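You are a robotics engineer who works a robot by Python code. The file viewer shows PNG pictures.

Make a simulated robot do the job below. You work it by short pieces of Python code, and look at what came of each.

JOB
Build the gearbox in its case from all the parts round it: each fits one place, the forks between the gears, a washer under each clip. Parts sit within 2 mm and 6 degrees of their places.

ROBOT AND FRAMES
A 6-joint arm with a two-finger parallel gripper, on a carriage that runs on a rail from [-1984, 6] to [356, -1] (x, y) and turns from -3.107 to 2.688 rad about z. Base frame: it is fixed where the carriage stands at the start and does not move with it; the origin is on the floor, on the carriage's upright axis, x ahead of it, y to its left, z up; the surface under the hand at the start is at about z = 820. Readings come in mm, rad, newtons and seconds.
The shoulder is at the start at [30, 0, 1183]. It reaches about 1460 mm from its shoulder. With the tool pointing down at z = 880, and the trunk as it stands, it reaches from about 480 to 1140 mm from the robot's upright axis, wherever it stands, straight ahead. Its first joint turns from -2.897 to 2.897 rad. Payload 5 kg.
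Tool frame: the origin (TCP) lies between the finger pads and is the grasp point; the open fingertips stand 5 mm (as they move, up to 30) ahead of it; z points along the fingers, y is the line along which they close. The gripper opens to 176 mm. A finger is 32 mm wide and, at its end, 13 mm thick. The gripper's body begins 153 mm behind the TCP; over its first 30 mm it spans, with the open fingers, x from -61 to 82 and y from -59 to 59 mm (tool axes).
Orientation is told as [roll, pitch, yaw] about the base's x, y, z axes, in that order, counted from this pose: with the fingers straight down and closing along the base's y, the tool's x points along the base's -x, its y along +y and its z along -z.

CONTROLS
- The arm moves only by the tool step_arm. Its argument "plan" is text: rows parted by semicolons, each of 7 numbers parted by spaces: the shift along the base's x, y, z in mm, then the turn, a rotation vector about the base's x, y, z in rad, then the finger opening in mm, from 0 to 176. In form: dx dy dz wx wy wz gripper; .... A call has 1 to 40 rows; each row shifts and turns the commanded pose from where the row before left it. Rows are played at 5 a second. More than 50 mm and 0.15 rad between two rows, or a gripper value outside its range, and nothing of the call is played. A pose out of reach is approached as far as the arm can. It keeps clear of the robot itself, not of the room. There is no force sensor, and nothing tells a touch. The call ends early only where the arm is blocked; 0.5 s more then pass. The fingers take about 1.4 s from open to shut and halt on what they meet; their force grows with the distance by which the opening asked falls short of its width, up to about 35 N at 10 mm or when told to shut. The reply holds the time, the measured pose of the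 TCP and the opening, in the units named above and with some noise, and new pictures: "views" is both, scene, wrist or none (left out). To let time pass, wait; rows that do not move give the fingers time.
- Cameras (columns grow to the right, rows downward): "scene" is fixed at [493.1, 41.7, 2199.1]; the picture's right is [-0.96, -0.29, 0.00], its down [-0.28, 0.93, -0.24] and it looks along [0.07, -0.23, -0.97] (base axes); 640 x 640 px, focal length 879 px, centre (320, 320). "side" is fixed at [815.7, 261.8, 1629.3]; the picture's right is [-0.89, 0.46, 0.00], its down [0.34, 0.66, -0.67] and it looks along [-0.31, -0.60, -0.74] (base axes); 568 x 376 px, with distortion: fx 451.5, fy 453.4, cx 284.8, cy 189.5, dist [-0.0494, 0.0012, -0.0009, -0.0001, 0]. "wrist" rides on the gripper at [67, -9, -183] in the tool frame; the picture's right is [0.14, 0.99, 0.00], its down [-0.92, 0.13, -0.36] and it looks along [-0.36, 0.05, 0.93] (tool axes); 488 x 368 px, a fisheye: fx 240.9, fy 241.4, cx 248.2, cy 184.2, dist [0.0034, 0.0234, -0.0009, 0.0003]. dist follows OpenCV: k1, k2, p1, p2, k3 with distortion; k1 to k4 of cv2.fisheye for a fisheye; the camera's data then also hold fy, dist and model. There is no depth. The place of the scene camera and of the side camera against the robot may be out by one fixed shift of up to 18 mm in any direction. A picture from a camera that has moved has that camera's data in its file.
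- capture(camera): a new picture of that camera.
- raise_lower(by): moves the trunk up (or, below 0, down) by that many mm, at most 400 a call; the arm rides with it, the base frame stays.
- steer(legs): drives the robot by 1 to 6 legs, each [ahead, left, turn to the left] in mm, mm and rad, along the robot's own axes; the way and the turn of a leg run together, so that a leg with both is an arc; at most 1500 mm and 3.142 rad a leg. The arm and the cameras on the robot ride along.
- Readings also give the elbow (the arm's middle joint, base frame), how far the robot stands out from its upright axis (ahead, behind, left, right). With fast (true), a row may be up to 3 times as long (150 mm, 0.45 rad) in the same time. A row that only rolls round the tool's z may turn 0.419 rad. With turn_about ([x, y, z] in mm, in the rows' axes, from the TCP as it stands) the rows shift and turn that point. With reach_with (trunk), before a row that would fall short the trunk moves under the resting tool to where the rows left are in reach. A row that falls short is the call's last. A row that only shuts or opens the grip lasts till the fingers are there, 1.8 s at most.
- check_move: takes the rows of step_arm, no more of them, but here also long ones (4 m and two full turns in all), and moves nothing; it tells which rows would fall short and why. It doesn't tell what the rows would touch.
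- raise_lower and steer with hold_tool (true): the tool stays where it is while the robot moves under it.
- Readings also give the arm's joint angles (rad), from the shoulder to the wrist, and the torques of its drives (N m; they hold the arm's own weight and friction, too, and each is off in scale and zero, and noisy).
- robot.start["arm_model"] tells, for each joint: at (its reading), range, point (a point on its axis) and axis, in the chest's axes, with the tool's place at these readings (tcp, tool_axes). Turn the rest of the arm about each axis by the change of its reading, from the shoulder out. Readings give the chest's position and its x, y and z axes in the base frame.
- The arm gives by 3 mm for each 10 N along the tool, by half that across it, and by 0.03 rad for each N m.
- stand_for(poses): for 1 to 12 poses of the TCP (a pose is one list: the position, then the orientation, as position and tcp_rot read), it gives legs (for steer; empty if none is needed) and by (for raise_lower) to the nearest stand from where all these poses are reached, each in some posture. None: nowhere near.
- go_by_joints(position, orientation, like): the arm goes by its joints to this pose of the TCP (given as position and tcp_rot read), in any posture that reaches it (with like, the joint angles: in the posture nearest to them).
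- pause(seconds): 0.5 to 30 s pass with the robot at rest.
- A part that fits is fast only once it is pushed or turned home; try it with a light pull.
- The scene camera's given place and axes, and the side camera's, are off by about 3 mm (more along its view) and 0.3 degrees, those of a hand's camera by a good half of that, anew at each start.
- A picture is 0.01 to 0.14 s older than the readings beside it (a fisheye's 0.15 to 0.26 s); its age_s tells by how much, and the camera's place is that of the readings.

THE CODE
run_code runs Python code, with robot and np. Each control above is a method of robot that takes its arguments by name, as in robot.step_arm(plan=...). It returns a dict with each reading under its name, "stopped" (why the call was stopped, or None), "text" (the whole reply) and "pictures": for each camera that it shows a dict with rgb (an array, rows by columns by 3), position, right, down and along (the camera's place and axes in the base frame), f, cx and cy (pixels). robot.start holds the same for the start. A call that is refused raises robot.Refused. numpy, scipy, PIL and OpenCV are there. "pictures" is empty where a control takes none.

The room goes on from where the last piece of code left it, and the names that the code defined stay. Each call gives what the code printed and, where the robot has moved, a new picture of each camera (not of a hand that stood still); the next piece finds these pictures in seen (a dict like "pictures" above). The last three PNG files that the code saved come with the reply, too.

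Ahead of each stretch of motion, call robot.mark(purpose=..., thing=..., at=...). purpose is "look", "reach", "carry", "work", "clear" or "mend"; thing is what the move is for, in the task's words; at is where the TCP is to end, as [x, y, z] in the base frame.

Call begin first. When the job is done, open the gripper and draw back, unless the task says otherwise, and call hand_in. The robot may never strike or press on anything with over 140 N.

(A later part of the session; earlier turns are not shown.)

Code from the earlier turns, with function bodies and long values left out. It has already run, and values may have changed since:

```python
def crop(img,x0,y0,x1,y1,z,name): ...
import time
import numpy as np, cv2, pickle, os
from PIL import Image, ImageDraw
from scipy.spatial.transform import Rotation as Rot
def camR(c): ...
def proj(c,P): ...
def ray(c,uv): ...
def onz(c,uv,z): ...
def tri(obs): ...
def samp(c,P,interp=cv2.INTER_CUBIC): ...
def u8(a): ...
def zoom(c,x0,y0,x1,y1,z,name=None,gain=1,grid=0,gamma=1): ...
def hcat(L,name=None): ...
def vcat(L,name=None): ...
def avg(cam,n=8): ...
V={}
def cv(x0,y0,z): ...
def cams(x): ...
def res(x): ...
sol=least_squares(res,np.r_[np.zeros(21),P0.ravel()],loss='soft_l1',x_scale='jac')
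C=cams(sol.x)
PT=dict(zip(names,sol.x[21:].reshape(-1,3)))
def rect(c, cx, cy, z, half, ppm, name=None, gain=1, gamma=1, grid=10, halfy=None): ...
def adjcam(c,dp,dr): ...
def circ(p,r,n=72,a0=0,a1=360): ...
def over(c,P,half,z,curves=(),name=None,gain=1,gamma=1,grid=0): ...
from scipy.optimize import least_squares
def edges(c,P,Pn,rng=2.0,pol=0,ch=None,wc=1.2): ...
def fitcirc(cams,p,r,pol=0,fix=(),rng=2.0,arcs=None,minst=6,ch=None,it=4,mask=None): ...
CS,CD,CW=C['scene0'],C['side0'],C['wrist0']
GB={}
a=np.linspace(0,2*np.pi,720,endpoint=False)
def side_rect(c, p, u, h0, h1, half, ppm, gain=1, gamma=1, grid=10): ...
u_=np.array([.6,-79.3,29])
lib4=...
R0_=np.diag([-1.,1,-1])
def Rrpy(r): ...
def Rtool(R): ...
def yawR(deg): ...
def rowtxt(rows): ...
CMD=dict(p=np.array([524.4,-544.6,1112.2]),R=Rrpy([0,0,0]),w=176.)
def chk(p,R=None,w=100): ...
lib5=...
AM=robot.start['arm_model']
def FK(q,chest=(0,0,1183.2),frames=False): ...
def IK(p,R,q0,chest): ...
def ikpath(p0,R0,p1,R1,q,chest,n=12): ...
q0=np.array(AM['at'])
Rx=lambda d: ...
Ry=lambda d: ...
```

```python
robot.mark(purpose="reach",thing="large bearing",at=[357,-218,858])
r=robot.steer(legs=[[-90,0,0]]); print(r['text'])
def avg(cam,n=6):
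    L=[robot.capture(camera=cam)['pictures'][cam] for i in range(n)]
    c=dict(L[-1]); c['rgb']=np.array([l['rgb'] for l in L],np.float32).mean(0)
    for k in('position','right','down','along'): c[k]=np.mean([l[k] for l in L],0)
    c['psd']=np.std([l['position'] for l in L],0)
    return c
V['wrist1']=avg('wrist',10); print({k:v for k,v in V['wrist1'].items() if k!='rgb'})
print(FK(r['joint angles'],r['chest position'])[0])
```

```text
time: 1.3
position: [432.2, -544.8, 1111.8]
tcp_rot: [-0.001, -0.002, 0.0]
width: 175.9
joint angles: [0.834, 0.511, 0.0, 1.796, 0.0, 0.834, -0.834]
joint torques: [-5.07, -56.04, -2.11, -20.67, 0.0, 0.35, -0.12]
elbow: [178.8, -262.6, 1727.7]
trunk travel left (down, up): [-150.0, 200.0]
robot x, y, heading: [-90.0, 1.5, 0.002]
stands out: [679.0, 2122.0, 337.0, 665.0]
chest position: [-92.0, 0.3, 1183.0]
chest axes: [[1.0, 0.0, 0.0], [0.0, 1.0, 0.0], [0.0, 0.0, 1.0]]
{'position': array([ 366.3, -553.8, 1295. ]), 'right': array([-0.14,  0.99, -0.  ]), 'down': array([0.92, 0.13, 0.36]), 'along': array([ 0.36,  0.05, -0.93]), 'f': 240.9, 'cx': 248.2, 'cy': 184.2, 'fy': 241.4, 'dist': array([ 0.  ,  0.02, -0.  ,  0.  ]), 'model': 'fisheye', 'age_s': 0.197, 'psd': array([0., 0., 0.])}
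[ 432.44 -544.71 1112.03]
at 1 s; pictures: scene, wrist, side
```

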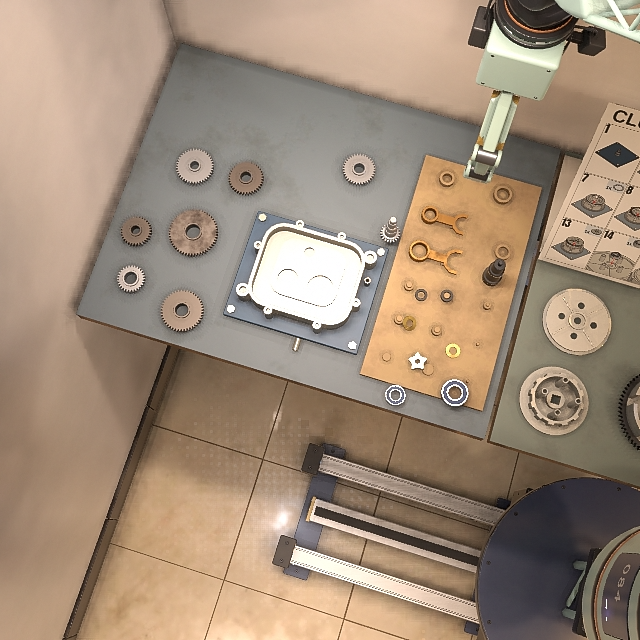

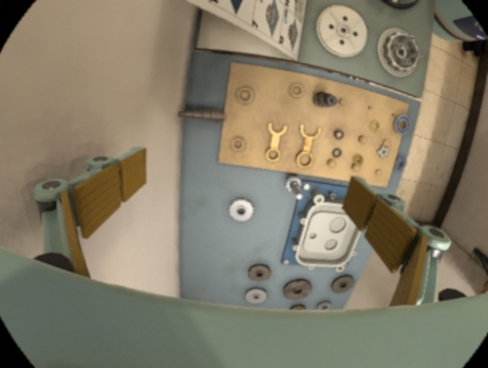

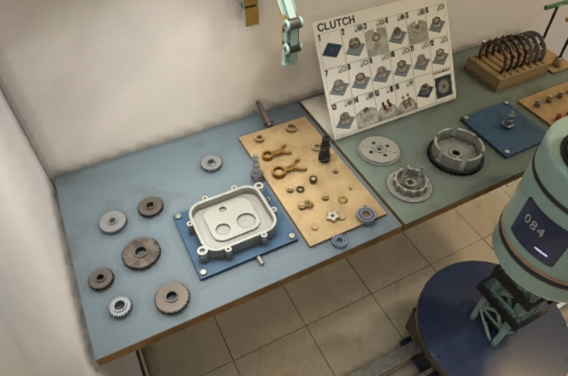

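```python
lib6=r'''
LOG=[]
def plan_rows(wps,blend=25,acc=450,wmax=0.68):
    """wps: dicts p,R,w,v ; w takes effect at the start of the leg that leads to that point"""
    P=[CMD['p'].copy()];Rs=[CMD['R']];Ws=[];Vs=[];Bs=[];w=CMD['w']
    for k in wps:
        P.append(np.array(k.get('p',P[-1]),float)); Rs.append(k['R'] if k.get('R') is not None else Rs[-1])
        w=k.get('w',w); Ws.append(w); Vs.append(k.get('v',220)); Bs.append(k.get('b',blend))
    n=len(wps); RV=[(Rs[i+1]*Rs[i].inv()).as_rotvec() for i in range(n)]
    Ls=[max(np.linalg.norm(P[i+1]-P[i]),np.linalg.norm(RV[i])*220/wmax,1e-6) for i in range(n)]
    S=np.r_[0,np.cumsum(Ls)]; ss=np.linspace(0,S[-1],max(60,int(S[-1]*2)))
    bb=[0]+[min(Bs[i],Ls[i]/2,Ls[i+1]/2) for i in range(n-1)]+[0]
    def ramp(x,b): return np.where(x<=-b,0,np.where(x>=b,x,(x+b)**2/(4*b+1e-12)))
    F=np.array([(ramp(ss-S[i],bb[i])-ramp(ss-S[i+1],bb[i+1]))/Ls[i] for i in range(n)])
    seg=np.clip(np.searchsorted(S,ss,side='right')-1,0,n-1)
    v=np.array(Vs,float)[seg]; ds=ss[1]-ss[0]; v[0]=v[-1]=0
    for i in range(1,len(v)): v[i]=min(v[i],np.sqrt(v[i-1]**2+2*acc*ds))
    for i in range(len(v)-2,-1,-1): v[i]=min(v[i],np.sqrt(v[i+1]**2+2*acc*ds))
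    T=np.r_[0,np.cumsum(2*ds/(v[1:]+v[:-1]+1e-9))]; N=max(1,int(np.ceil(T[-1]/.2-1e-6)))
    out=[]
    for t in np.linspace(0,T[-1],N+1)[1:]:
        s=np.interp(t,T,ss); f=[np.interp(s,ss,F[i]) for i in range(n)]
        p=P[0]+sum(f[i]*(P[i+1]-P[i]) for i in range(n)); R=Rs[0]
        for i in range(n): R=Rot.from_rotvec(RV[i]*f[i])*R
        out.append((p,R,Ws[int(np.clip(np.searchsorted(S,s-1e-6)-1,0,n-1))]))
    return out
def torows(poses):
    p,R=CMD['p'],CMD['R']; rows=[]
    for p1,R1,w in poses: rows.append([*(p1-p),*(R1*R.inv()).as_rotvec(),w]); p,R=p1,R1
    return rows
def play(poses,quiet=False,check=True):
    global LAST
    for i in range(0,len(poses),40):
        ch=poses[i:i+40]; txt=rowtxt(torows(ch))
        if check:
            t=robot.check_move(plan=txt)['text']
            if 'every row is in reach' not in t: raise RuntimeError(t)
        r=robot.step_arm(plan=txt); LAST=r
        CMD.update(p=ch[-1][0].copy(),R=ch[-1][1],w=ch[-1][2])
        LOG.append(dict(cmd=dict(CMD),r={k:v for k,v in r.items() if k!='pictures'}))
        e=np.array(r['position'])-CMD['p']; er=(Rrpy(r['tcp_rot'])*CMD['R'].inv()).as_rotvec()
        if not quiet: print('t',r['time'],'cmd',np.round(CMD['p'],2),'err',np.round(e,1),'rot(mrad)',np.round(er*1e3),'w',r['width'],'tq',r['joint torques'],'chest z',r['chest position'][2])
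        if r['stopped']: print(r['text']); raise RuntimeError('stopped: %s'%r['stopped'])
    return r
def go(*wps,quiet=False,**kw): return play(plan_rows(list(wps),**kw),quiet)
def grip(w,**kw): return play([(CMD['p'].copy(),CMD['R'],float(w))],check=False,**kw)
def snap(name,cams=('wrist','side'),n=8):
    for c in cams:
        v=avg(c,n if c=='wrist' else 3); v['cmd']=dict(CMD); v['r']={k:x for k,x in LAST.items() if k!='pictures'}
        if c!='wrist':
            for k in('position','right','down','along'): v[k]=C[c+'0'][k]
        V[c+'_'+name]=v
    return [V[c+'_'+name] for c in cams]
def totool(c,P): return (np.asarray(P)-c['cmd']['p'])@Rtool(c['cmd']['R'])
'''
open('lib6.py','w').write(lib6); exec(lib6)
CMD.update(p=np.array([432.6,-544.7,1112.0]),R=Rrpy([0,0,0]),w=176.)
ps=plan_rows([dict(p=[357.4,-218.2,930],R=yawR(-90),w=54),dict(p=[357.4,-218.2,890],v=120)])
print(len(ps)); print(np.array(torows(ps)))
play(ps); W_,D_=snap('bL0')
zoom(W_,0,0,488,368,2.5,'a.png',grid=20)
over(D_,[357,-218,880],45,10,name='b.png',grid=10)
```

```text
16
[[ -1.23   5.32  -2.97   0.     0.    -0.03  54.  ]
 [ -3.68  15.96  -8.9    0.     0.    -0.08  54.  ]
 [ -5.88  25.52 -14.23   0.     0.    -0.12  54.  ]
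 [ -6.25  27.12 -15.12   0.     0.    -0.13  54.  ]
 [ -6.25  27.12 -15.12   0.     0.    -0.13  54.  ]
 [ -6.25  27.12 -15.12   0.     0.    -0.13  54.  ]
 [ -6.25  27.12 -15.12   0.     0.    -0.13  54.  ]
 [ -6.25  27.12 -15.12   0.     0.    -0.13  54.  ]
 [ -6.25  27.12 -15.12   0.     0.    -0.13  54.  ]
 [ -6.25  27.12 -15.12   0.     0.    -0.13  54.  ]
 [ -6.25  27.12 -15.12   0.     0.    -0.13  54.  ]
 [ -6.25  27.12 -15.12   0.     0.    -0.13  54.  ]
 [ -5.82  25.25 -14.28   0.     0.    -0.12  54.  ]
 [ -2.2    9.56 -16.33   0.     0.    -0.05  54.  ]
 [ -0.19   0.81 -20.95   0.     0.    -0.    54.  ]
 [  0.     0.    -8.29   0.     0.     0.    54.  ]]
t 5.1 cmd [ 357.4 -218.2  890. ] err [ 0.9 -0.5 -0.2] rot(mrad) [-1. -5. -1.] w 53.8 tq [-4.93, -48.42, 0.17, -3.3, 0.4, 0.06, -0.07] chest z 1183.0
at 5 s; pictures: scene, wrist, side, a.png, b.png
```

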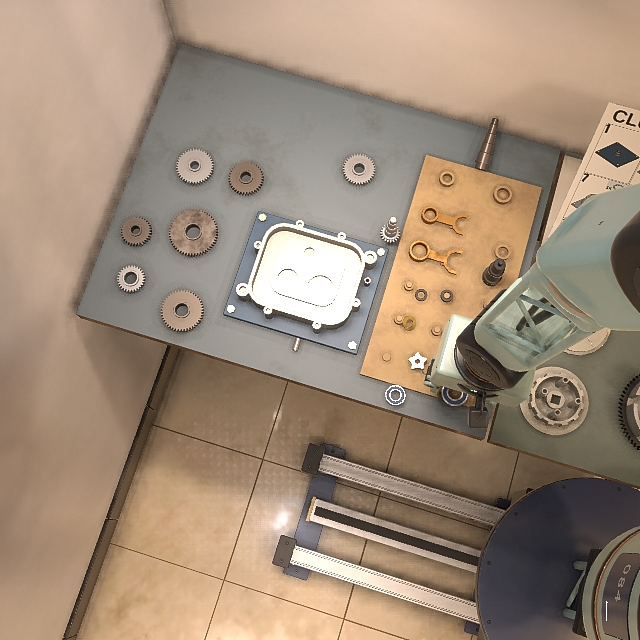

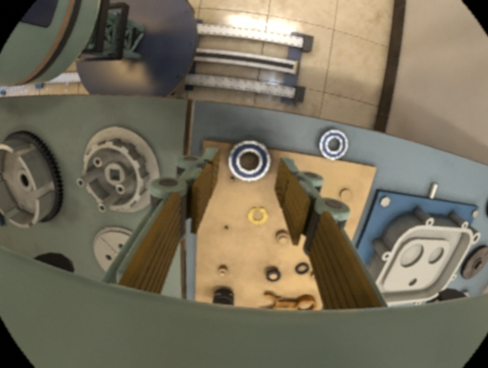

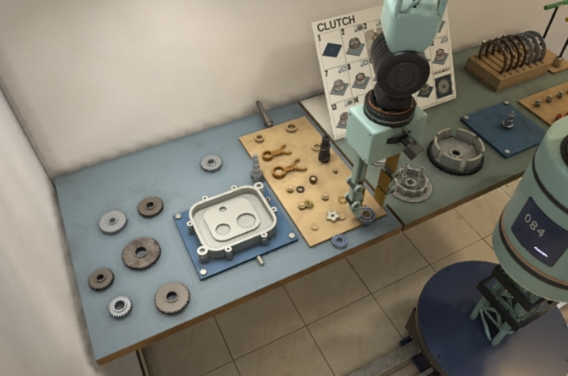

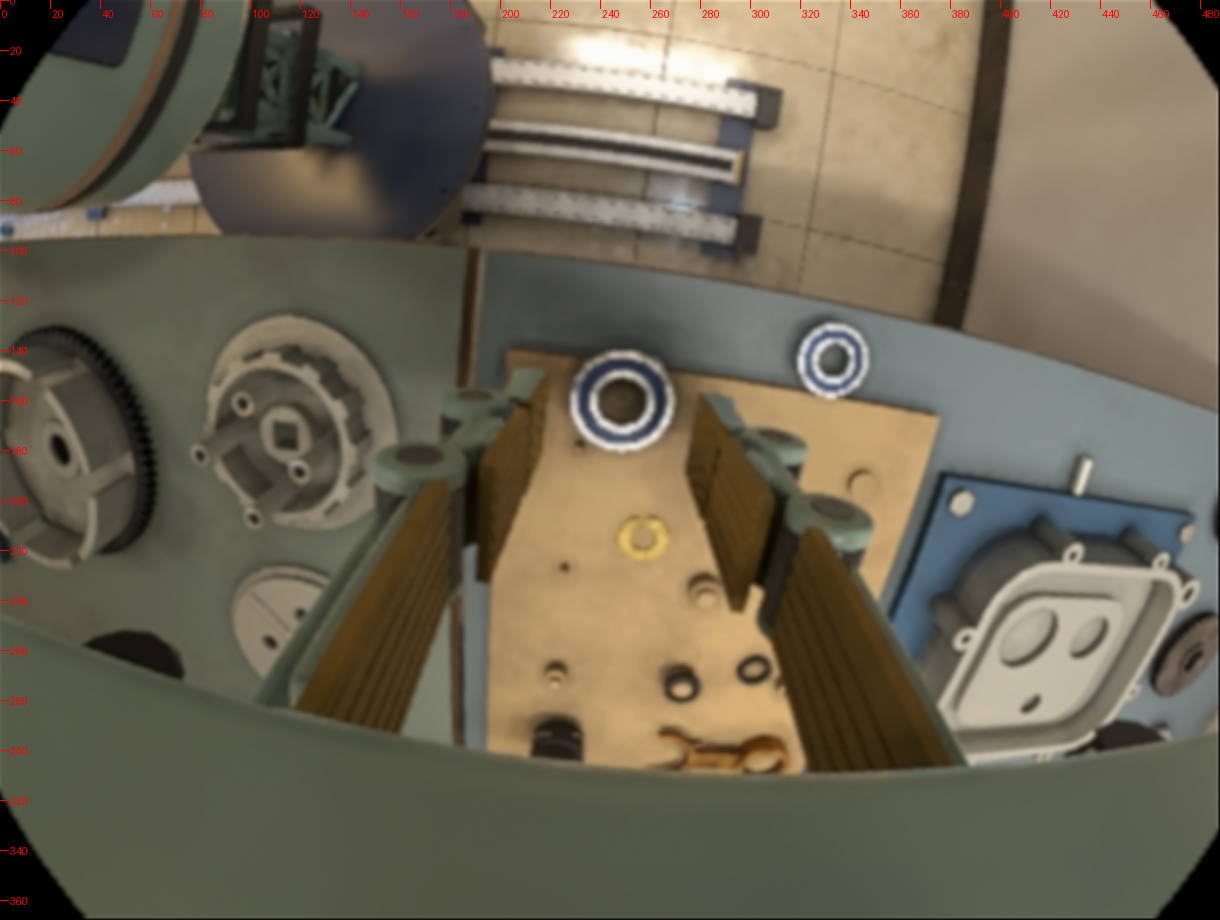

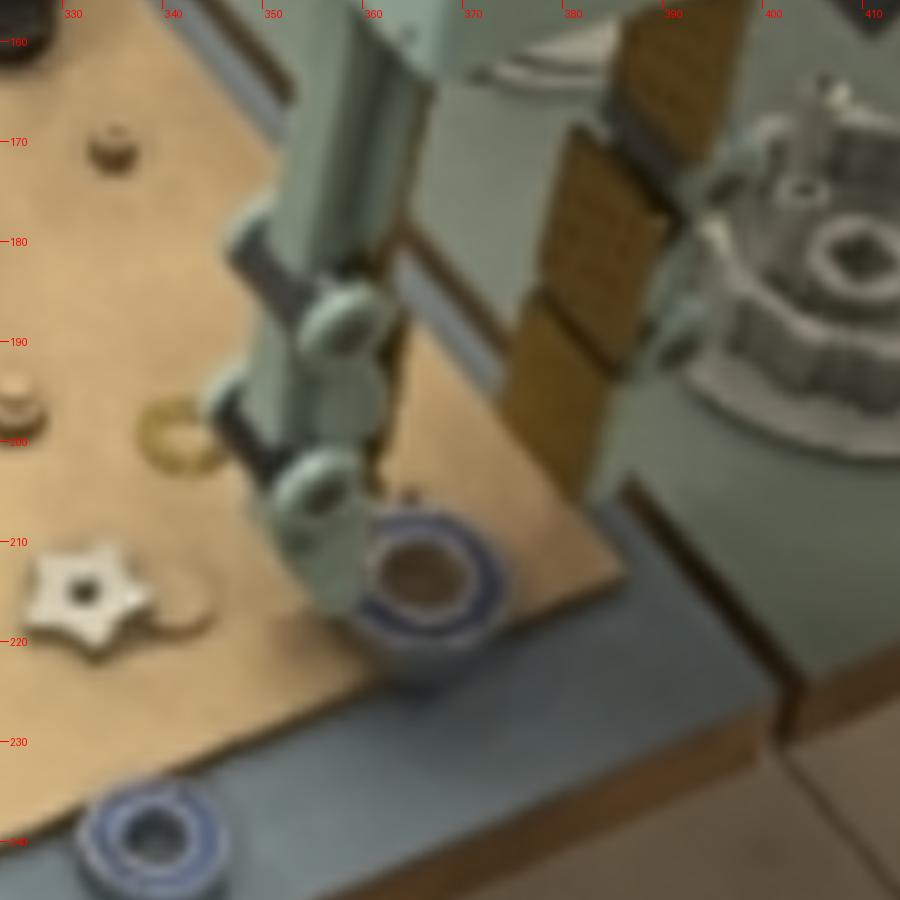

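```python
lib7=r'''
import scipy.linalg as sla
SS=4
def rev(o,prof,name='',R=None,lin=True):
    """solid of revolution: prof = [(r,z),...] polyline of flat and upright pieces (or cones)"""
    L=[]
    for i,((r0,z0),(r1,z1)) in enumerate(zip(prof[:-1],prof[1:])):
        if abs(z0-z1)<1e-9: L.append(dict(t='disc',o=o,R=R,z=z0,r0=min(r0,r1),r1=max(r0,r1),n=f'{name}{i}'))
        else: L.append(dict(t='cone',o=o,R=R,z0=z0,z1=z1,r0=r0,r1=r1,n=f'{name}{i}'))
    return L
def ground(o,z,r0=0,knots=(),name='gr',holes=(),sdf=None,deg=1):
    return [dict(t='gnd',o=np.array([o[0],o[1],z]),R=None,r0=r0,knots=knots,n=name,holes=holes,sdf=sdf,deg=deg)]
def prism(o,sdf,z0,z1,name,R=None,step=.4): return [dict(t='prism',o=o,R=R,sdf=sdf,z0=z0,z1=z1,n=name,step=step)]
def box(o,R,lo,hi,name,ign=False): return [dict(t='box',o=o,R=R,lo=np.array(lo,float),hi=np.array(hi,float),n=name,ign=ign)]
def cast(O,D,prims):
    N=len(D); T=np.full(N,1e9); ID=np.full(N,-1); SUB=np.zeros(N,int); HX=np.zeros((N,3)); cache={}
    for k,p in enumerate(prims):
        key=id(p['R'])
        if key not in cache: cache[key]=D if p['R'] is None else D@p['R']
        d=cache[key]; o=O-np.asarray(p['o'],float)[:3]
        if p['R'] is not None: o=o@p['R']
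        sub=None
        with np.errstate(all='ignore'):
            if p['t'] in('disc','gnd'):
                t=(p.get('z',0)-o[2])/d[:,2]; x=o[0]+t*d[:,0]; y=o[1]+t*d[:,1]; r2=x*x+y*y
                ok=(r2>=p['r0']**2)&(t>0)
                if p['t']=='disc': ok&=r2<=p['r1']**2
                else:
                    for h in p['holes']: ok&=(x+p['o'][0]-h[0])**2+(y+p['o'][1]-h[1])**2>h[2]**2
                    if p['sdf'] is not None: ok&=p['sdf'](x+p['o'][0],y+p['o'][1])<0
            elif p['t']=='cone':
                s=(p['r1']-p['r0'])/(p['z1']-p['z0']); ro=p['r0']+s*(o[2]-p['z0']); rd=s*d[:,2]
                a=d[:,0]**2+d[:,1]**2-rd*rd; b=o[0]*d[:,0]+o[1]*d[:,1]-ro*rd; c=o[0]**2+o[1]**2-ro*ro
                q=np.sqrt(b*b-a*c); t1=(-b-q)/a; t2=(-b+q)/a; ta=np.minimum(t1,t2); tb=np.maximum(t1,t2)
                lo,hi=min(p['z0'],p['z1']),max(p['z0'],p['z1'])
                za=o[2]+ta*d[:,2]; t=np.where((za>=lo)&(za<=hi)&(ta>0),ta,tb); z=o[2]+t*d[:,2]; ok=(z>=lo)&(z<=hi)&(t>0)
            elif p['t']=='box':
                a=(p['lo']-o)/d; b=(p['hi']-o)/d; tn=np.minimum(a,b); t=tn.max(1); ok=(t<np.maximum(a,b).min(1))&(t>0); sub=tn.argmax(1)
            elif p['t']=='prism':
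                t=(p['z1']-o[2])/d[:,2]; tb=(p['z0']-o[2])/d[:,2]; hx=np.hypot(d[:,0],d[:,1])+1e-9
                sd=p['sdf'](o[0]+t*d[:,0],o[1]+t*d[:,1]); ok=sd<0; sub=np.where(ok,0,1)
                act=np.where(~ok&(t+sd/hx<tb))[0]; sd=sd[act]
                for it in range(30):
                    if not len(act): break
                    t[act]+=np.maximum(sd,.03)/hx[act]; act=act[t[act]<tb[act]]
                    sd=p['sdf'](o[0]+t[act]*d[act,0],o[1]+t[act]*d[act,1]); h=sd<.02; ok[act[h]]=True; act=act[~h]; sd=sd[~h]
            ok&=t<T
        i=np.where(ok)[0]; T[i]=t[i]; ID[i]=k; HX[i]=o+t[i,None]*d[i]; SUB[i]=0 if sub is None else sub[i]
    return ID,SUB,HX,T
PSF=dict(fisheye=(0.95,0),radial=(0.7,0),none=(0.45,0.0)); GAM=dict(fisheye=1.,radial=1.,none=1.)
class Patch:
    def __init__(s,c,pts,pad=2,mask=None,w=1.):
        s.c=c; s.w=w; u=proj(c,np.asarray(pts,float).reshape(-1,3)); H,W=c['rgb'].shape[:2]; m=int(pad+4)
        s.x0,s.y0=np.maximum(np.floor(u.min(0)).astype(int)-m,0); s.x1,s.y1=np.minimum(np.ceil(u.max(0)).astype(int)+m+1,[W,H])
        s.h,s.wd=s.y1-s.y0,s.x1-s.x0
        M=np.zeros((s.h,s.wd),np.uint8); cv2.fillConvexPoly(M,cv2.convexHull(np.round(u-[s.x0,s.y0]).astype(np.int32)),1)
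        if pad: M=cv2.dilate(M,cv2.getStructuringElement(cv2.MORPH_ELLIPSE,(2*int(pad)+1,)*2))
        s.M=M>0
        if mask is not None: s.M&=mask[s.y0:s.y1,s.x0:s.x1]
        X,Y=np.meshgrid(s.x0-.5+(np.arange(s.wd*SS)+.5)/SS,s.y0-.5+(np.arange(s.h*SS)+.5)/SS)
        jx=(np.arange(s.h*SS)*.618%1-.5)[:,None]/SS; jy=(np.arange(s.wd*SS)*.618%1-.5)[None]/SS
        s.D=ray(c,np.stack([X+jx,Y+jy],-1)).reshape(-1,3); s.O=np.asarray(c['position'],float)
        s.mod=c.get('model') or 'none'; s.psf=PSF[s.mod]; s.gam=GAM[s.mod]
        s.I=np.asarray(c['rgb'][s.y0:s.y1,s.x0:s.x1],float); s.keys=None; s.M0=s.M.copy()
        iy,ix=np.divmod(np.arange(len(s.D)),s.wd*SS); s.bin=(iy//(SS//2))*(s.wd*2)+ix//(SS//2)
    def blur(s,A):
        A=cv2.GaussianBlur(A,(0,0),2*s.psf[0]); A=cv2.resize(A,(s.wd,s.h),interpolation=cv2.INTER_AREA)
        if s.psf[1]: A=A+s.psf[1]*(A-cv2.GaussianBlur(A,(0,0),1.2))
        return A
    def terms(s,prims):
        ID,SUB,HX,T=cast(s.O,s.D,prims); out={}; s.ign=np.zeros(len(ID),bool)
        order=np.argsort(ID,kind='stable'); b=np.searchsorted(ID[order],np.arange(-1,len(prims)+1))
        s.ign[order[b[0]:b[1]]]=True
        def add(k,i,v): out.setdefault(k,[]).append((i,v))
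        for k,p in enumerate(prims):
            i=order[b[k+1]:b[k+2]]
            if not len(i): continue
            if p.get('ign'): s.ign[i]=True; continue
            x,y,z=HX[i].T; n=p['n']; one=np.ones(len(i))
            if p['t']=='disc':
                add((n,0),i,one); add((n,'x'),i,x/p['r1']*.3); add((n,'y'),i,y/p['r1']*.3)
            elif p['t']=='cone':
                a=np.arctan2(y,x); add((n,0),i,one)
                for m in(1,2): add((n,'c',m),i,np.cos(m*a)*.6/m); add((n,'s',m),i,np.sin(m*a)*.6/m)
            elif p['t']=='gnd':
                add((n,0),i,one); add((n,'x'),i,x/30); add((n,'y'),i,y/30)
                if p['deg']>1:
                    for nm,v in(('xx',x*x),('xy',x*y),('yy',y*y)): add((n,nm),i,v/900)
                r=np.hypot(x,y)+1e-9
                for j,kn in enumerate(p['knots']):
                    e=np.exp(-np.maximum(r-kn[0],0)/kn[1]); add((n,'k',j),i,e*.5); add((n,'kx',j),i,e*x/r*.3); add((n,'ky',j),i,e*y/r*.3)
            else:
                for sb in np.unique(SUB[i]):
                    m=SUB[i]==sb; add((n,sb,0),i[m],one[m]); add((n,sb,'x'),i[m],x[m]/60); add((n,sb,'y'),i[m],y[m]/60)
                    if p['t']=='box': add((n,sb,'z'),i[m],z[m]/60)
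        return out
    def img(s,i,v): return (np.bincount(s.bin[i],v,s.h*s.wd*4)/(SS//2)**2).reshape(s.h*2,s.wd*2).astype(np.float32)
    def solve(s,prims,first=False):
        t=s.terms(prims); s.keys=list(t)
        if first:
            i=np.where(s.ign)[0]; s.M=s.M0&(s.blur(s.img(i,np.ones(len(i))))<.01)
        s.B=np.stack([s.blur(sum(s.img(i,v) for i,v in t[k])) for k in s.keys],-1)
        B=s.B[s.M].astype(float); Y=255*(s.I[s.M]/255)**s.gam; w=np.ones(len(B))
        lam=np.array([.0005 if k[-1]==0 and 'k' not in k and 'kx' not in k and 'ky' not in k else .03 for k in s.keys])
        for it in range(3):
            s.Bw=B*w[:,None]; s.A=s.Bw.T@s.Bw+np.diag(lam); s.col=np.linalg.solve(s.A,s.Bw.T@(Y*w[:,None])); r=B@s.col-Y
            e=np.linalg.norm(r,axis=1); sc=max(2.5*np.median(e),6); s.wt=w; w=1/np.sqrt(1+(e/sc)**2)
        s.r=r; s.sig=np.sqrt(np.mean((r*s.wt[:,None])**2)); s.rms=np.sqrt(np.mean(r**2)); s.cd=dict(zip(s.keys,s.col))
    def synth(s,prims):
        t=s.terms(prims); A=np.zeros((len(s.D),3),np.float32)
        for k,L in t.items():
            col=s.cd.get(k)
            if col is None: continue
            for i,v in L: A[i]+=v[:,None]*col
        A=cv2.resize(A.reshape(s.h*SS,s.wd*SS,3),(s.wd*2,s.h*2),interpolation=cv2.INTER_AREA)
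        return s.blur(A)[s.M]
    def show(s,z=6,gain=1,gamma=1):
        S=255*(np.clip(s.B@s.col,0,255)/255)**(1/s.gam); S[~s.M]*=.4; E=np.full_like(S,100); E[s.M]=128+3*s.r
        return hcat([zoom(a,-.5,-.5,s.wd-.5,s.h-.5,z,gain=g,gamma=gm) for a,g,gm in((s.I,gain,gamma),(S,gain,gamma),(E,1,1))])
def fit(model,x0,free,patches,it=6,prior=None,verbose=False,step=None):
    """model(x[,patch index])->prims ; x0 dict"""
    x=dict(x0); step=step or {}; prior=prior or {}
    if isinstance(free,str): free=free.split()
    two=model.__code__.co_argcount>1
    mod=(lambda x,j:model(x,j)) if two else (lambda x,j:model(x))
    for k in range(it):
        H=np.zeros((len(free),)*2); g=np.zeros(len(free))
        for j,P in enumerate(patches):
            P.solve(mod(x,j),first=True); J=[]
            for n in free:
                h=step.get(n,.3 if P.mod=='fisheye' else .5); a=dict(x); b=dict(x); a[n]+=h; b[n]-=h
                d=(P.synth(mod(a,j))-P.synth(mod(b,j)))/(2*h)*P.wt[:,None]
                J.append((d-P.Bw@np.linalg.solve(P.A,P.Bw.T@d)).ravel())
            J=np.array(J); w=P.w/(P.sig**2*12); H+=J@J.T*w; g+=J@(P.r*P.wt[:,None]).ravel()*w
        for i,n in enumerate(free):
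            sd=prior.get(n,5*step.get(n,.3)/.3); H[i,i]+=1/sd**2; g[i]+=(x[n]-x0[n])/sd**2
        dx=-np.linalg.solve(H,g); sc=np.array([step.get(n,.3)/.3 for n in free]); dx=np.clip(dx,-1.5*sc,1.5*sc)
        for n,d in zip(free,dx): x[n]+=d
        if verbose: print(k,[round(P.rms,2) for P in patches],np.round(dx,2))
        if np.abs(dx/sc).max()<.025: break
    for j,P in enumerate(patches): P.solve(mod(x,j),first=True)
    sd=np.sqrt(np.diag(np.linalg.inv(H))); x['_sd']=dict(zip(free,sd)); x['_rms']=[round(P.rms,1) for P in patches]
    return x
def fs(x): return ' '.join('%s=%.2f(%.2f)'%(n,x[n],s) if s>.02 else '%s=%.3f(%.3f)'%(n,x[n],s) for n,s in x['_sd'].items())+' rms%s'%[float(a) for a in x['_rms']]
def cylpts(p,r,z0,z1): return np.r_[circ([p[0],p[1],z0],r,24),circ([p[0],p[1],z1],r,24)]
'''
open('lib7.py','w').write(lib7); exec(lib7)
def m_brg(x):
    o=[x['x'],x['y'],x['z']]
    return rev(o,[(x['ri'],-x['h']),(x['ri'],0),(x['ra'],0),(x['rb'],0),(x['ro'],0),(x['ro'],-x['h'])],'b')+rev(o,[(0,-x['h']),(x['ri'],-x['h'])],'f')+ground(o,x['z']-x['h'],x['ro'],[(x['ro'],3),(x['ro'],8)])
x0=dict(x=444.5,y=-189,z=829.7,h=9,ri=7.7,ra=10,rb=13.5,ro=16)
t=time.time()
for c in(W_,CD,CS):
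    P=Patch(c,cylpts([444.5,-187,0],17,821,830),pad=1)
    x=fit(m_brg,x0,'x y ri ra rb ro',[P],it=8); print(fs(x),time.time()-t)
    for g in(1,2.2):
        P.gam=g; o=[]
        for sg in((.3,.45,.6,.75,.9,1.05,1.2)):
            for sh in ((0,) if c is W_ else (0,.6,1.2)):
                P.psf=(sg,sh); P.solve(m_brg(x)); o.append((round(P.rms,1),sg,sh))
        print(g,sorted(o)[:3])
zoom(W_,165,135,325,255,7,'a.png',grid=10,gamma=.7)
```

```text
x=445.24(0.03) y=-187.38(0.03) ri=7.47(0.11) ra=10.22(0.13) rb=13.59(0.12) ro=16.18(0.10) rms[11.3] 2.426132917404175
1 [(np.float64(11.3), 0.9, 0), (np.float64(11.4), 0.75, 0), (np.float64(11.4), 1.05, 0)]
2.2 [(np.float64(14.2), 0.6, 0), (np.float64(14.2), 0.75, 0), (np.float64(14.4), 0.9, 0)]
x=444.52(0.18) y=-188.71(0.22) ri=8.22(0.56) ra=10.55(0.66) rb=12.68(0.53) ro=15.77(0.49) rms[12.7] 3.645038604736328
1 [(np.float64(12.7), 0.75, 0), (np.float64(12.7), 0.75, 0.6), (np.float64(12.7), 0.75, 1.2)]
2.2 [(np.float64(11.3), 0.6, 0), (np.float64(11.3), 0.75, 0), (np.float64(11.3), 0.75, 0.6)]
x=444.42(0.05) y=-188.83(0.06) ri=8.42(0.18) ra=9.26(0.18) rb=14.34(0.15) ro=15.51(0.15) rms[29.3] 5.357628583908081
1 [(np.float64(28.6), 0.45, 1.2), (np.float64(28.7), 0.45, 0.6), (np.float64(29.3), 0.45, 0)]
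2.2 [(np.float64(38.7), 0.45, 1.2), (np.float64(38.8), 0.45, 0.6), (np.float64(39.4), 0.45, 0)]
at 5 s; pictures: a.png
```

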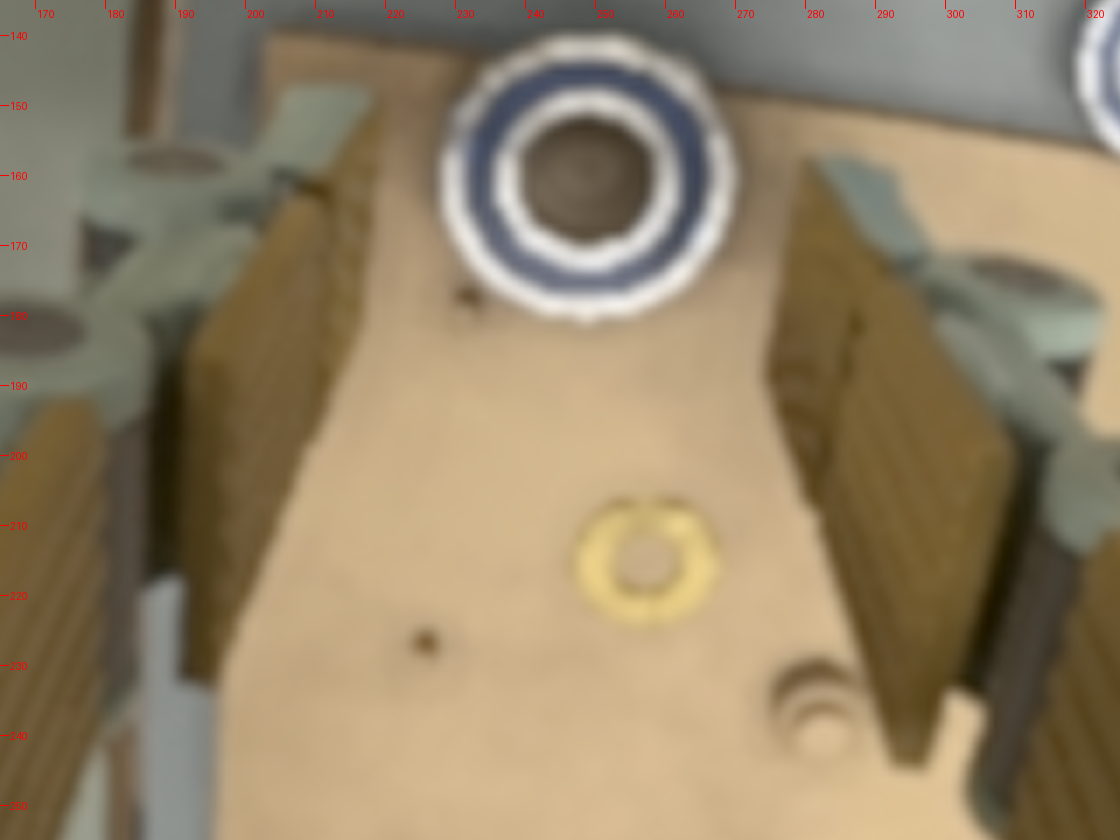

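```python
PSF=dict(fisheye=(0.9,0),radial=(0.68,0),none=(0.45,0.8)); GAM=dict(fisheye=1.,radial=1.6,none=1.)
np.set_printoptions(precision=4,suppress=True,linewidth=160)
for c,p,R in((V['wrist0'],[524.6,-544.7,1112.1],Rrpy([0,0,0])),(V['wrist1'],[432.5,-544.7,1112.],Rrpy([0,0,0])),(W_,CMD['p'],CMD['R'])):
    print((c['position']-p)@Rtool(R),(camR(c)@Rtool(R)).ravel())
np.set_printoptions(precision=2,suppress=True,linewidth=160)
TC=dict(V['wrist0']); Rc=camR(V['wrist0'])@R0_; TC['right'],TC['down'],TC['along']=Rc; TC['position']=np.array([67.,-9,-183])
def ony(c,uv,y):
    d=ray(c,uv); p=c['position']; return p+d*(y-p[1])/d[1]
for uv,y in(((219.5,149),-27),((216.8,182.5),-27),((279,157.5),27),((274,189),27),((196,233),-27),((292.5,245),27)):
    print(uv,ony(TC,uv,y))
for uv,y in(((145,147.5),-88),((145.2,181.6),-88),((351,175.5),88),((342.3,207),88)):
    print(uv,ony(TC,uv,y))
print('side tri',tri([(CD,(374,196.5)),(W_,(216.8,182.5))]),tri([(CD,(381.7,206.2)),(W_,(219.5,149))]))
print('open',tri([(CD,(208.2,35.3)),(CW,(145.2,181.6))]),tri([(CD,(221.2,32.7)),(CW,(145,147.5))]))
xb=dict(x=357.4,y=-218.2,z=837.4,h=12,ri=10.2,ra=13,rb=18,ro=21)
P=Patch(W_,cylpts([357.4,-218,0],21,826,837.4),pad=1); x=fit(m_brg,xb,'x y ri ra rb ro',[P]); print(fs(x)); P.show().save('a.png')
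```

```text
[  67.9   -8.3 -182.3] [ 0.1388  0.9903  0.0002 -0.9227  0.1294 -0.3631 -0.3596  0.0502  0.9318]
[  66.2   -9.1 -183. ] [ 0.1378  0.9905  0.0016 -0.9226  0.129  -0.3637 -0.3604  0.0487  0.9315]
[  67.4  -10.8 -182.8] [ 0.1384  0.9904 -0.0049 -0.9221  0.1271 -0.3654 -0.3612  0.0551  0.9308]
(219.5, 149) [ 18.02 -27.    17.94]
(216.8, 182.5) [-15.99 -27.    25.85]
(279, 157.5) [14.48 27.   30.98]
(274, 189) [-15.07  27.    25.97]
(196, 233) [ -5.91 -27.   -75.87]
(292.5, 245) [ -8.88  27.   -72.19]
(145, 147.5) [ 16.41 -88.     0.7 ]
(145.2, 181.6) [-14.03 -88.     0.97]
(351, 175.5) [15.82 88.    2.33]
(342.3, 207) [-14.1   88.     1.18]
side tri (array([ 329.67, -233.75,  864.49]), [array([-0.07, -0.06]), array([-0.06, -0.21])]) (array([ 329.28, -202.95,  862.69]), [array([0.28, 0.14]), array([0.34, 0.68])])
open (array([ 539.4 , -633.68, 1108.17]), [array([0.25, 0.15]), array([-0.45,  0.54])]) (array([ 508.68, -634.14, 1106.73]), [array([0.1 , 0.05]), array([-0.18,  0.23])])
x=357.74(0.03) y=-216.93(0.03) ri=10.22(0.07) ra=13.37(0.06) rb=18.27(0.07) ro=20.61(0.13) rms[13.8]
at 5 s; pictures: a.png
```

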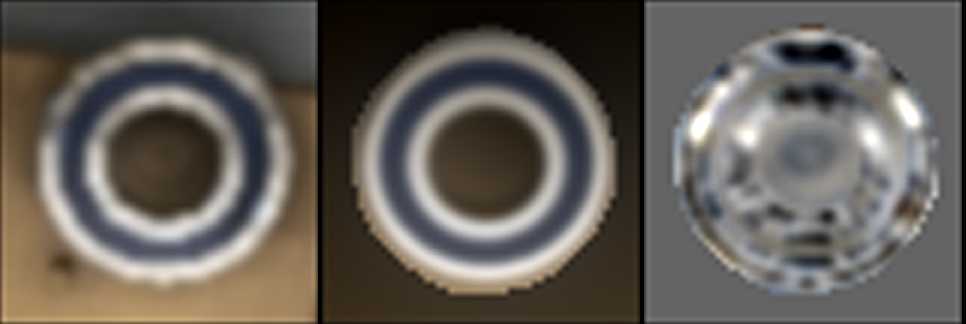

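```python
lib8=r'''
def m_ring(x):
    o=[x['x'],x['y'],x['z']]; d=x.get('d',x['h'])
    pr=[(0,-d),(x['ri'],-d),(x['ri'],0),(x['ro'],0),(x['ro'],-x['h'])] if x['ri']>0 else [(0,0),(x['ro'],0),(x['ro'],-x['h'])]
    return rev(o,pr,'b')+ground(o,x['z']-x['h'],x['ro'],[(x['ro'],4)])
def m_hole(x):
    o=[x['x'],x['y'],x['z']]
    return rev(o,[(0,-x['d']),(x['ri']*.7,-x['d']),(x['ri'],-x['d']),(x['ri'],0)],'b')+ground(o,x['z'],x['ri'],[])
def m_brgtop(x):
    o=[x['x'],x['y'],x['z']]
    return rev(o,[(0,-x['h']),(x['ri'],-x['h']),(x['ri'],0),(x['ra'],0),(x['rb'],0),(x['ro']+9,0)],'b')
def lm_patch(c,L,mask=None):
    x=L['x']; p=[x['x'],x['y'],x['z']]
    if L['m']=='ring': return Patch(c,cylpts(p,x['ro'],x['z']-x['h'],x['z']),pad=2,mask=mask)
    if L['m']=='hole': return Patch(c,circ(p,L['rp'],24),pad=0,mask=mask)
    if L['m']=='brg': return Patch(c,circ(p,x['ro']-1.2,24),pad=0,mask=mask)
MOD=dict(ring=m_ring,hole=m_hole,brg=m_brgtop)
def tipz(w): return TIP0-(TIPL-np.sqrt(TIPL**2-(w/2-TIPA)**2))
TIP0,TIPL,TIPA=27.5,100.,24.
def fmask(w,extra=None,dil=3):
    """True where the wrist camera sees past the hand"""
    M=np.zeros((368,488),np.uint8); zt=tipz(w); h=w/2
    def hull(P):
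        P=np.array(P,float); Q=np.concatenate([P+(P[i]-P)*t for i in range(len(P)) for t in(0,.25,.5)])
        cv2.fillConvexPoly(M,cv2.convexHull(np.round(proj(TC,Q)).astype(np.int32)),1)
    for s in(-1,1):
        hull([[x,s*y,z] for x in(-16.5,16.5) for y in(h,h+13) for z in(zt,zt-95)])
        hull([[x,s*y,z] for x in(-21,21) for y in(h+1,h+26) for z in(zt-28,zt-52)])
        hull([[x,s*y,z] for x in(-21,21) for y in(h+1,h+28) for z in(zt-80,zt-105)])
        hull([[x,s*y,zt-95] for x in(-18,18) for y in(h,h+24)]+[[x,s*y,-150] for x in(-18,18) for y in(18,55)])
    if extra is not None: hull(extra)
    xs=np.arange(488); yb=np.interp(xs,[0,40,90,180,250,310,380,440,487],[246,260,279,298,307,309,306,299,291])
    M[np.arange(368)[:,None]>yb[None]]=1
    M[np.hypot(*np.meshgrid(xs-248,np.arange(368)-184))>265]=1; M[:2]=1;M[:,:2]=1;M[:,-2:]=1
    return cv2.dilate(M,np.ones((dil,dil),np.uint8))==0
def visible(c,L,mask):
    x=L['x']; u=proj(c,circ([x['x'],x['y'],x['z']],L.get('rp',x.get('ro',0)),12)); H,W=c['rgb'].shape[:2]
    if u.min()<6 or (u[:,0]>W-7).any() or (u[:,1]>H-7).any(): return False
    d=np.array([x['x'],x['y'],x['z']])-c['position']
    if np.hypot(d[0],d[1])>1.5*abs(d[2]): return False
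    return mask is None or mask[np.round(u[:,1]).astype(int),np.round(u[:,0]).astype(int)].all()
def measure(c,names,mask=None):
    out={}
    for n in names:
        L=LM[n]
        if not visible(c,L,mask): continue
        x=dict(L['x'])
        for k in range(3):
            P=lm_patch(c,dict(L,x=x),mask); x1=fit(MOD[L['m']],x,'x y',[P],it=4); d=np.hypot(x1['x']-x['x'],x1['y']-x['y']); x=x1
            if d<.6: break
        out[n]=(proj(c,[x['x'],x['y'],x['z']]),np.array([x['x']-L['x']['x'],x['y']-L['x']['y']]),x['_rms'][0])
    return out
'''
open('lib8.py','w').write(lib8); exec(lib8)
LM={}
def addlm(n,m,p,rp=None,**k):
    LM[n]=dict(m=m,x=dict(x=p[0],y=p[1],z=p[2],**k))
    if rp: LM[n]['rp']=rp
addlm('brgL','brg',[357.5,-218.2,837.4],h=12,ri=10.25,ra=13.35,rb=18.2,ro=21)
addlm('brgS','brg',[444.5,-188.9,829.7],h=9,ri=7.7,ra=10.2,rb=13.6,ro=16)
addlm('wash1','ring',[376.6,-284.2,827.1],h=1.6,ri=6.2,ro=11.5)
addlm('clip1','ring',[449.3,-357,829],h=3.3,ri=5.3,ro=10)
addlm('sock1','ring',[461.4,-560.6,835.7],h=10,ri=8.2,ro=12)
addlm('sock2','ring',[366.3,-560,835.7],h=10,ri=10.7,ro=14.4)
for k in 'ABCD': addlm(k,'ring',[*PT[k][:2],832.6],h=4,ri=0,ro=5.8)
for k in('boss1','boss2'): addlm(k,'hole',[*PT[k][:2],862.2],rp=9,ri=5.3,d=8)
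for k in range(1,7): addlm('s%d'%k,'ring',[*PT['s%d'%k][:2],862.2],h=30,ri=2.5,ro=6,d=3)
for k in range(1,7): LM['s%d'%k].update(m='hole',rp=4.2)
for k,r in(('seatS',16.3),('seatL',21.3),('seatD',8.3)): addlm(k,'hole',[*PT[k][:2],846.4],rp=r+3.5,ri=r,d=5)
for k,x in GB.items(): addlm(k,'hole',[x[0],x[1],834.3],rp=x[3]+1.8,ri=x[3],d=14)
t=time.time()
V['wrist0']['w']=V['wrist1']['w']=176; W_['w']=54
MS={}
for k,c in(('scene0',CS),('side0',CD),('wrist0',CW),('wrist1',V['wrist1']),('wrist_bL0',W_)):
    nm=[n for n in LM if not(k=='scene0' and n.startswith('seat'))]
    MS[k]=measure(c,nm,fmask(V[k]['w']) if 'wrist' in k else None)
    print(k,time.time()-t,' '.join('%s(%.1f,%.1f)'%(n,*v[1]) for n,v in MS[k].items()))
im=W_['rgb'].copy(); im[~fmask(54)]*=.6; im2=CW['rgb'].copy(); im2[~fmask(176)]*=.6; Image.fromarray(u8(np.hstack([im,im2]))).save('a.png')
```

```text
scene0 3.5051088333129883 brgL(-0.0,-0.1) brgS(-0.1,-0.0) wash1(0.2,0.3) clip1(-0.0,-0.4) sock1(-0.0,-0.0) sock2(0.0,-0.2) A(0.3,-0.7) B(-0.1,-0.6) C(0.5,-0.7) D(0.1,-0.5) boss1(-0.4,-0.3) boss2(0.0,0.0) s1(0.2,-0.4) s2(-0.1,0.8) s3(0.1,0.6) s4(0.1,-0.5) s5(0.0,-0.3) s6(-0.3,0.2) g1(-0.4,0.5) g2(-0.2,0.2) g3(-0.0,0.0) g4(0.2,-0.2) g5(-0.1,-0.3) g6(0.2,-0.1) g7(-0.0,0.0)
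side0 7.212801456451416 brgL(-0.0,-0.2) brgS(0.2,-0.0) wash1(0.0,-0.3) clip1(-0.1,-0.3) sock1(-0.6,-1.2) sock2(0.1,-1.0) A(0.1,-0.0) B(0.4,-6.6) C(-0.1,0.0) D(-0.2,0.3) boss1(0.2,0.4) boss2(-0.2,0.5) s1(-0.6,-0.8) s2(-0.0,0.8) s3(0.2,0.7) s4(-0.4,-1.5) s5(-0.1,-0.6) s6(-0.4,-0.7) seatS(0.3,0.6) seatL(0.3,0.6) seatD(0.2,0.4) g1(-0.4,0.8) g2(-0.3,0.3) g3(0.1,-0.1) g4(-0.2,-0.6) g5(-0.0,0.4) g6(-0.2,0.1) g7(-0.3,0.2)
wrist0 12.341037273406982 brgL(0.7,0.4) brgS(0.3,-0.2) wash1(0.6,2.1) clip1(0.3,-0.0) sock1(-0.1,0.8) sock2(0.9,0.6) A(1.1,-1.0) B(-1.0,-0.3) D(0.3,1.9) boss1(0.2,0.3) s1(1.2,2.0) s2(-0.4,0.5) s3(1.4,1.8) s6(-1.3,0.7) seatD(0.7,1.2) g1(-0.5,0.9) g2(-0.4,-0.0) g3(-0.1,2.4) g4(0.6,0.0) g5(0.3,-0.1) g6(0.6,0.8) g7(-0.1,-0.1)
wrist1 19.216108083724976 brgL(2.3,-0.3) brgS(2.1,-2.8) wash1(1.4,1.0) clip1(2.1,-0.9) sock1(1.7,-1.1) sock2(1.8,-0.4) A(3.5,-2.2) B(2.6,-0.8) C(2.0,1.7) boss1(0.1,0.2) boss2(0.2,-1.3) s1(-9.2,-1.5) s2(-7.4,-0.3) s5(0.6,1.6) s6(2.2,-0.6) seatS(2.5,-1.0) seatD(2.6,-0.5) g1(0.2,-1.4) g2(0.5,-2.0) g3(2.2,-1.0) g4(1.3,-2.1) g5(2.2,-1.5)
wrist_bL0 22.791430473327637 brgL(0.2,1.4) brgS(0.8,1.6) wash1(0.8,0.9) D(2.2,1.2) s4(1.3,1.0) seatL(1.6,1.4)
at 5 s; pictures: a.png
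```

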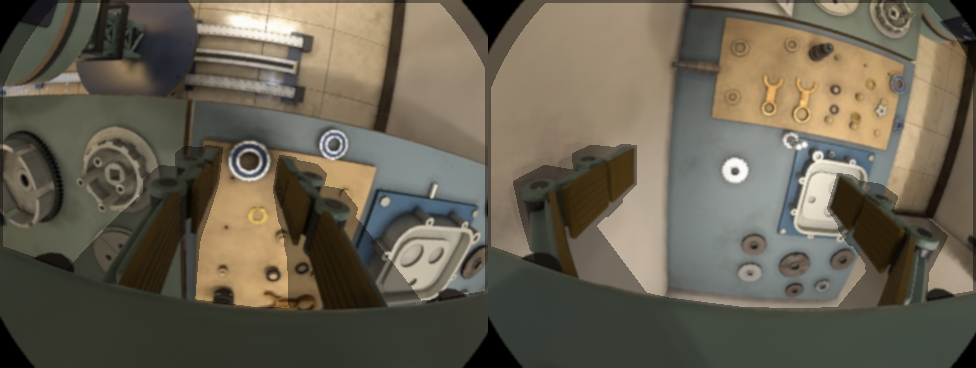

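```python
lib9=r'''
HE=np.zeros(6); FIX=np.zeros(15)
def wadj(c,he,d=np.zeros(6)):
    Rt=camR(c).T@camR(TC0)   # tool axes in base
    return adjcam(c,Rt@he[:3]+d[:3],Rt@he[3:]+d[3:])
def bundle(keys,verbose=True):
    global HE,FIX,TC
    wk=[k for k in keys if k.startswith('wrist')]; nm=sorted({n for k in keys for n in MS[k]}); ni={n:i for i,n in enumerate(nm)}
    P0=np.array([[LM[n]['x'][a] for a in 'xyz'] for n in nm]); nw=len(wk); o=21+6*nw
    grp=[[n for n in g if n in ni] for g in GROUPS]
    def cams(x):
        Cc=dict(scene=adjcam(RAW['scene'],x[0:3]+x[3:6],x[6:9]/1e3),side=adjcam(RAW['side'],x[0:3]+x[9:12],x[12:15]/1e3)); sc=np.array([1,1,1,1e-3,1e-3,1e-3])
        return {k:(wadj(V[k],x[15:21]*sc,x[21+6*wk.index(k):27+6*wk.index(k)]*sc) if k in wk else Cc['scene' if k.startswith('scene') else 'side']) for k in keys}
    ob={k:([ni[n] for n in MS[k]],np.array([v[0] for v in MS[k].values()]),np.array([SIG.get(n,.12) for n in MS[k]])) for k in keys}
    def res(x):
        Cc=cams(x); P=x[o:].reshape(-1,3); r=[((proj(Cc[k],P[ob[k][0]])-ob[k][1])/ob[k][2][:,None]/(1.3 if k in wk else 1)).ravel() for k in keys]
        r=np.concatenate(r); r=np.sign(r)*np.sqrt(4*np.log1p(r*r/4))
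        r=[r,x[0:3]/10,x[3:6]/3,x[6:9]/4,x[9:12]/3,x[12:15]/4,x[15:18]/1.3,x[18:21]/2.5,(x[21:o].reshape(-1,6)/[.7,.7,.5,2,2,2]).ravel(),((P-P0)/5).ravel()]
        for g in grp:
            if len(g)>1: z=P[[ni[n] for n in g],2]-[ZOFF.get(n,0) for n in g]; r.append((z-z.mean())/.1)
        return np.concatenate(r)
    so=least_squares(res,np.r_[FIX,HE*[1,1,1,1e3,1e3,1e3],np.zeros(6*nw),P0.ravel()],x_scale='jac',max_nfev=30); x=so.x
    FIX=x[:15]; HE=x[15:21]*[1,1,1,1e-3,1e-3,1e-3]; Cc=cams(x); TC=adjcam(TC0,HE[:3],HE[3:])
    for k in keys: C[k]=dict(V[k],**{a:Cc[k][a] for a in('position','right','down','along')})
    for n,p in zip(nm,x[o:].reshape(-1,3)): LM[n]['x'].update(x=p[0],y=p[1],z=p[2])
    if verbose:
        print('fix',FIX,'HE',x[15:21])
        for i,k in enumerate(wk): print(k,x[21+6*i:27+6*i],'rms',np.sqrt(np.median((proj(Cc[k],x[o:].reshape(-1,3)[ob[k][0]])-ob[k][1])**2)).round(2))
def lmp(n): return np.array([LM[n]['x'][a] for a in 'xyz'])
'''
open('lib9.py','w').write(lib9); exec(lib9)
TC0=dict(TC); RAW=dict(scene=V['scene0'],side=V['side0']); FIX=sol.x[:15]*np.r_[[1]*6,[1e3]*3,[1]*3,[1e3]*3]
GROUPS=[list('ABCD'),['boss1','boss2']+['s%d'%k for k in range(1,7)],['seatS','seatL','seatD'],['sock1','sock2'],['g%d'%k for k in range(1,8)]]; ZOFF={}
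SIG={**{'s%d'%k:.35 for k in range(1,7)},**{k:.22 for k in 'ABCD'},'boss1':.2,'boss2':.2,'wash1':.2}
MS['side0'].pop('B'); MS['wrist1'].pop('s1'); MS['wrist1'].pop('s2')
for k,c in(('scene0',CS),):
    MS[k]['seatS']=(proj(c,PT['seatS'][:3]),0,0);MS[k]['seatL']=(proj(c,PT['seatL'][:3]),0,0)
bundle(list(MS))
print({n:np.round(lmp(n),1).tolist() for n in LM})
CS,CD,CW=C['scene0'],C['side0'],C['wrist0']
Wc=C['wrist_bL0']; Dc=dict(D_,**{a:CD[a] for a in('position','right','down','along')})
def toolpose(c):
    Rt=camR(c).T@camR(TC); return c['position']-Rt@TC['position'],Rt
tp,Rt=toolpose(Wc); print('tool',tp,Rot.from_matrix(Rt@R0_).as_euler('xyz'))
def m_fing(x,j):
    L=[]
    for s in(-1,1):
        ys=sorted([x['yc']+s*x['h'],x['yc']+s*(x['h']+x['tp'])]); L+=box(tp,Rt,[x['xc']-x['hw'],ys[0],x['zt']-90],[x['xc']+x['hw'],ys[1],x['zt']],'pad%d'%s)
        ys=sorted([x['yc']+s*(x['h']+x['tp']),x['yc']+s*(x['h']+x['th'])]); L+=box(tp,Rt,[x['xc']-x['hw'],ys[0],x['zt']-90],[x['xc']+x['hw'],ys[1],x['zt']],'fin%d'%s)
    return L+ground(tp,825.6,deg=2)
pts=lambda s,x0,x1,y0,y1,z0,z1:np.array([tp+Rt@[a,s*b,c] for a in(x0,x1) for b in(y0,y1) for c in(z0,z1)])
Ps=[Patch(Wc,pts(-1,-19,12,24,30,0,28),pad=1),Patch(Wc,pts(1,-19,12,24,30,0,28),pad=1),Patch(Dc,pts(-1,-15,14,27,28,10,32),pad=1)]
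x=fit(m_fing,dict(xc=0,yc=0,h=27,tp=3,th=13,hw=16,zt=26.5),'xc yc h zt',Ps,it=8); print(fs(x))
vcat([P.show(8,gamma=.7) for P in Ps],'a.png')
```

```text
fix [ -2.13   6.38 -10.62   1.37   2.69  -0.15   0.99  -1.31   0.06  -1.56  -2.12  -0.8    3.08   2.18  -0.99] HE [-0.34  0.17  0.82 -1.97  0.53 -0.17]
wrist0 [ 0.27 -0.28  0.43 -0.12  0.54 -0.5 ] rms 0.09
wrist1 [-0.72  0.12 -0.08  2.19  0.32  1.21] rms 0.13
wrist_bL0 [ 0.21 -0.55 -0.48 -0.51  0.8  -0.6 ] rms 0.08
{'brgL': [358.4, -217.1, 838.5], 'brgS': [445.2, -188.1, 830.0], 'wash1': [377.6, -282.3, 829.3], 'clip1': [450.0, -356.1, 829.8], 'sock1': [461.8, -558.9, 837.3], 'sock2': [367.4, -558.3, 837.3], 'A': [733.6, -407.1, 833.6], 'B': [531.6, -406.0, 833.6], 'C': [734.1, -244.4, 833.6], 'D': [532.1, -244.1, 833.6], 'boss1': [544.3, -382.3, 862.6], 'boss2': [720.8, -273.1, 862.6], 's1': [667.5, -403.5, 862.6], 's2': [597.3, -402.2, 862.6], 's3': [545.1, -304.1, 862.6], 's4': [592.6, -253.1, 862.6], 's5': [672.8, -252.7, 862.6], 's6': [720.2, -350.3, 862.6], 'seatS': [660.6, -315.3, 846.7], 'seatL': [606.6, -315.0, 846.7], 'seatD': [640.7, -366.9, 846.8], 'g1': [834.0, -350.0, 834.1], 'g2': [808.1, -219.9, 834.2], 'g3': [869.0, -460.3, 834.2], 'g4': [781.3, -465.9, 834.2], 'g5': [606.0, -534.8, 834.2], 'g6': [924.3, -325.1, 834.2], 'g7': [904.0, -245.9, 834.2]}
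tool [ 356.6  -218.77  889.52] [ 0.   -0.   -1.57]
xc=0.83(0.18) yc=0.55(0.03) h=27.43(0.07) zt=30.30(0.38) rms[4.3, 4.6, 3.2]
at 5 s; pictures: a.png
```

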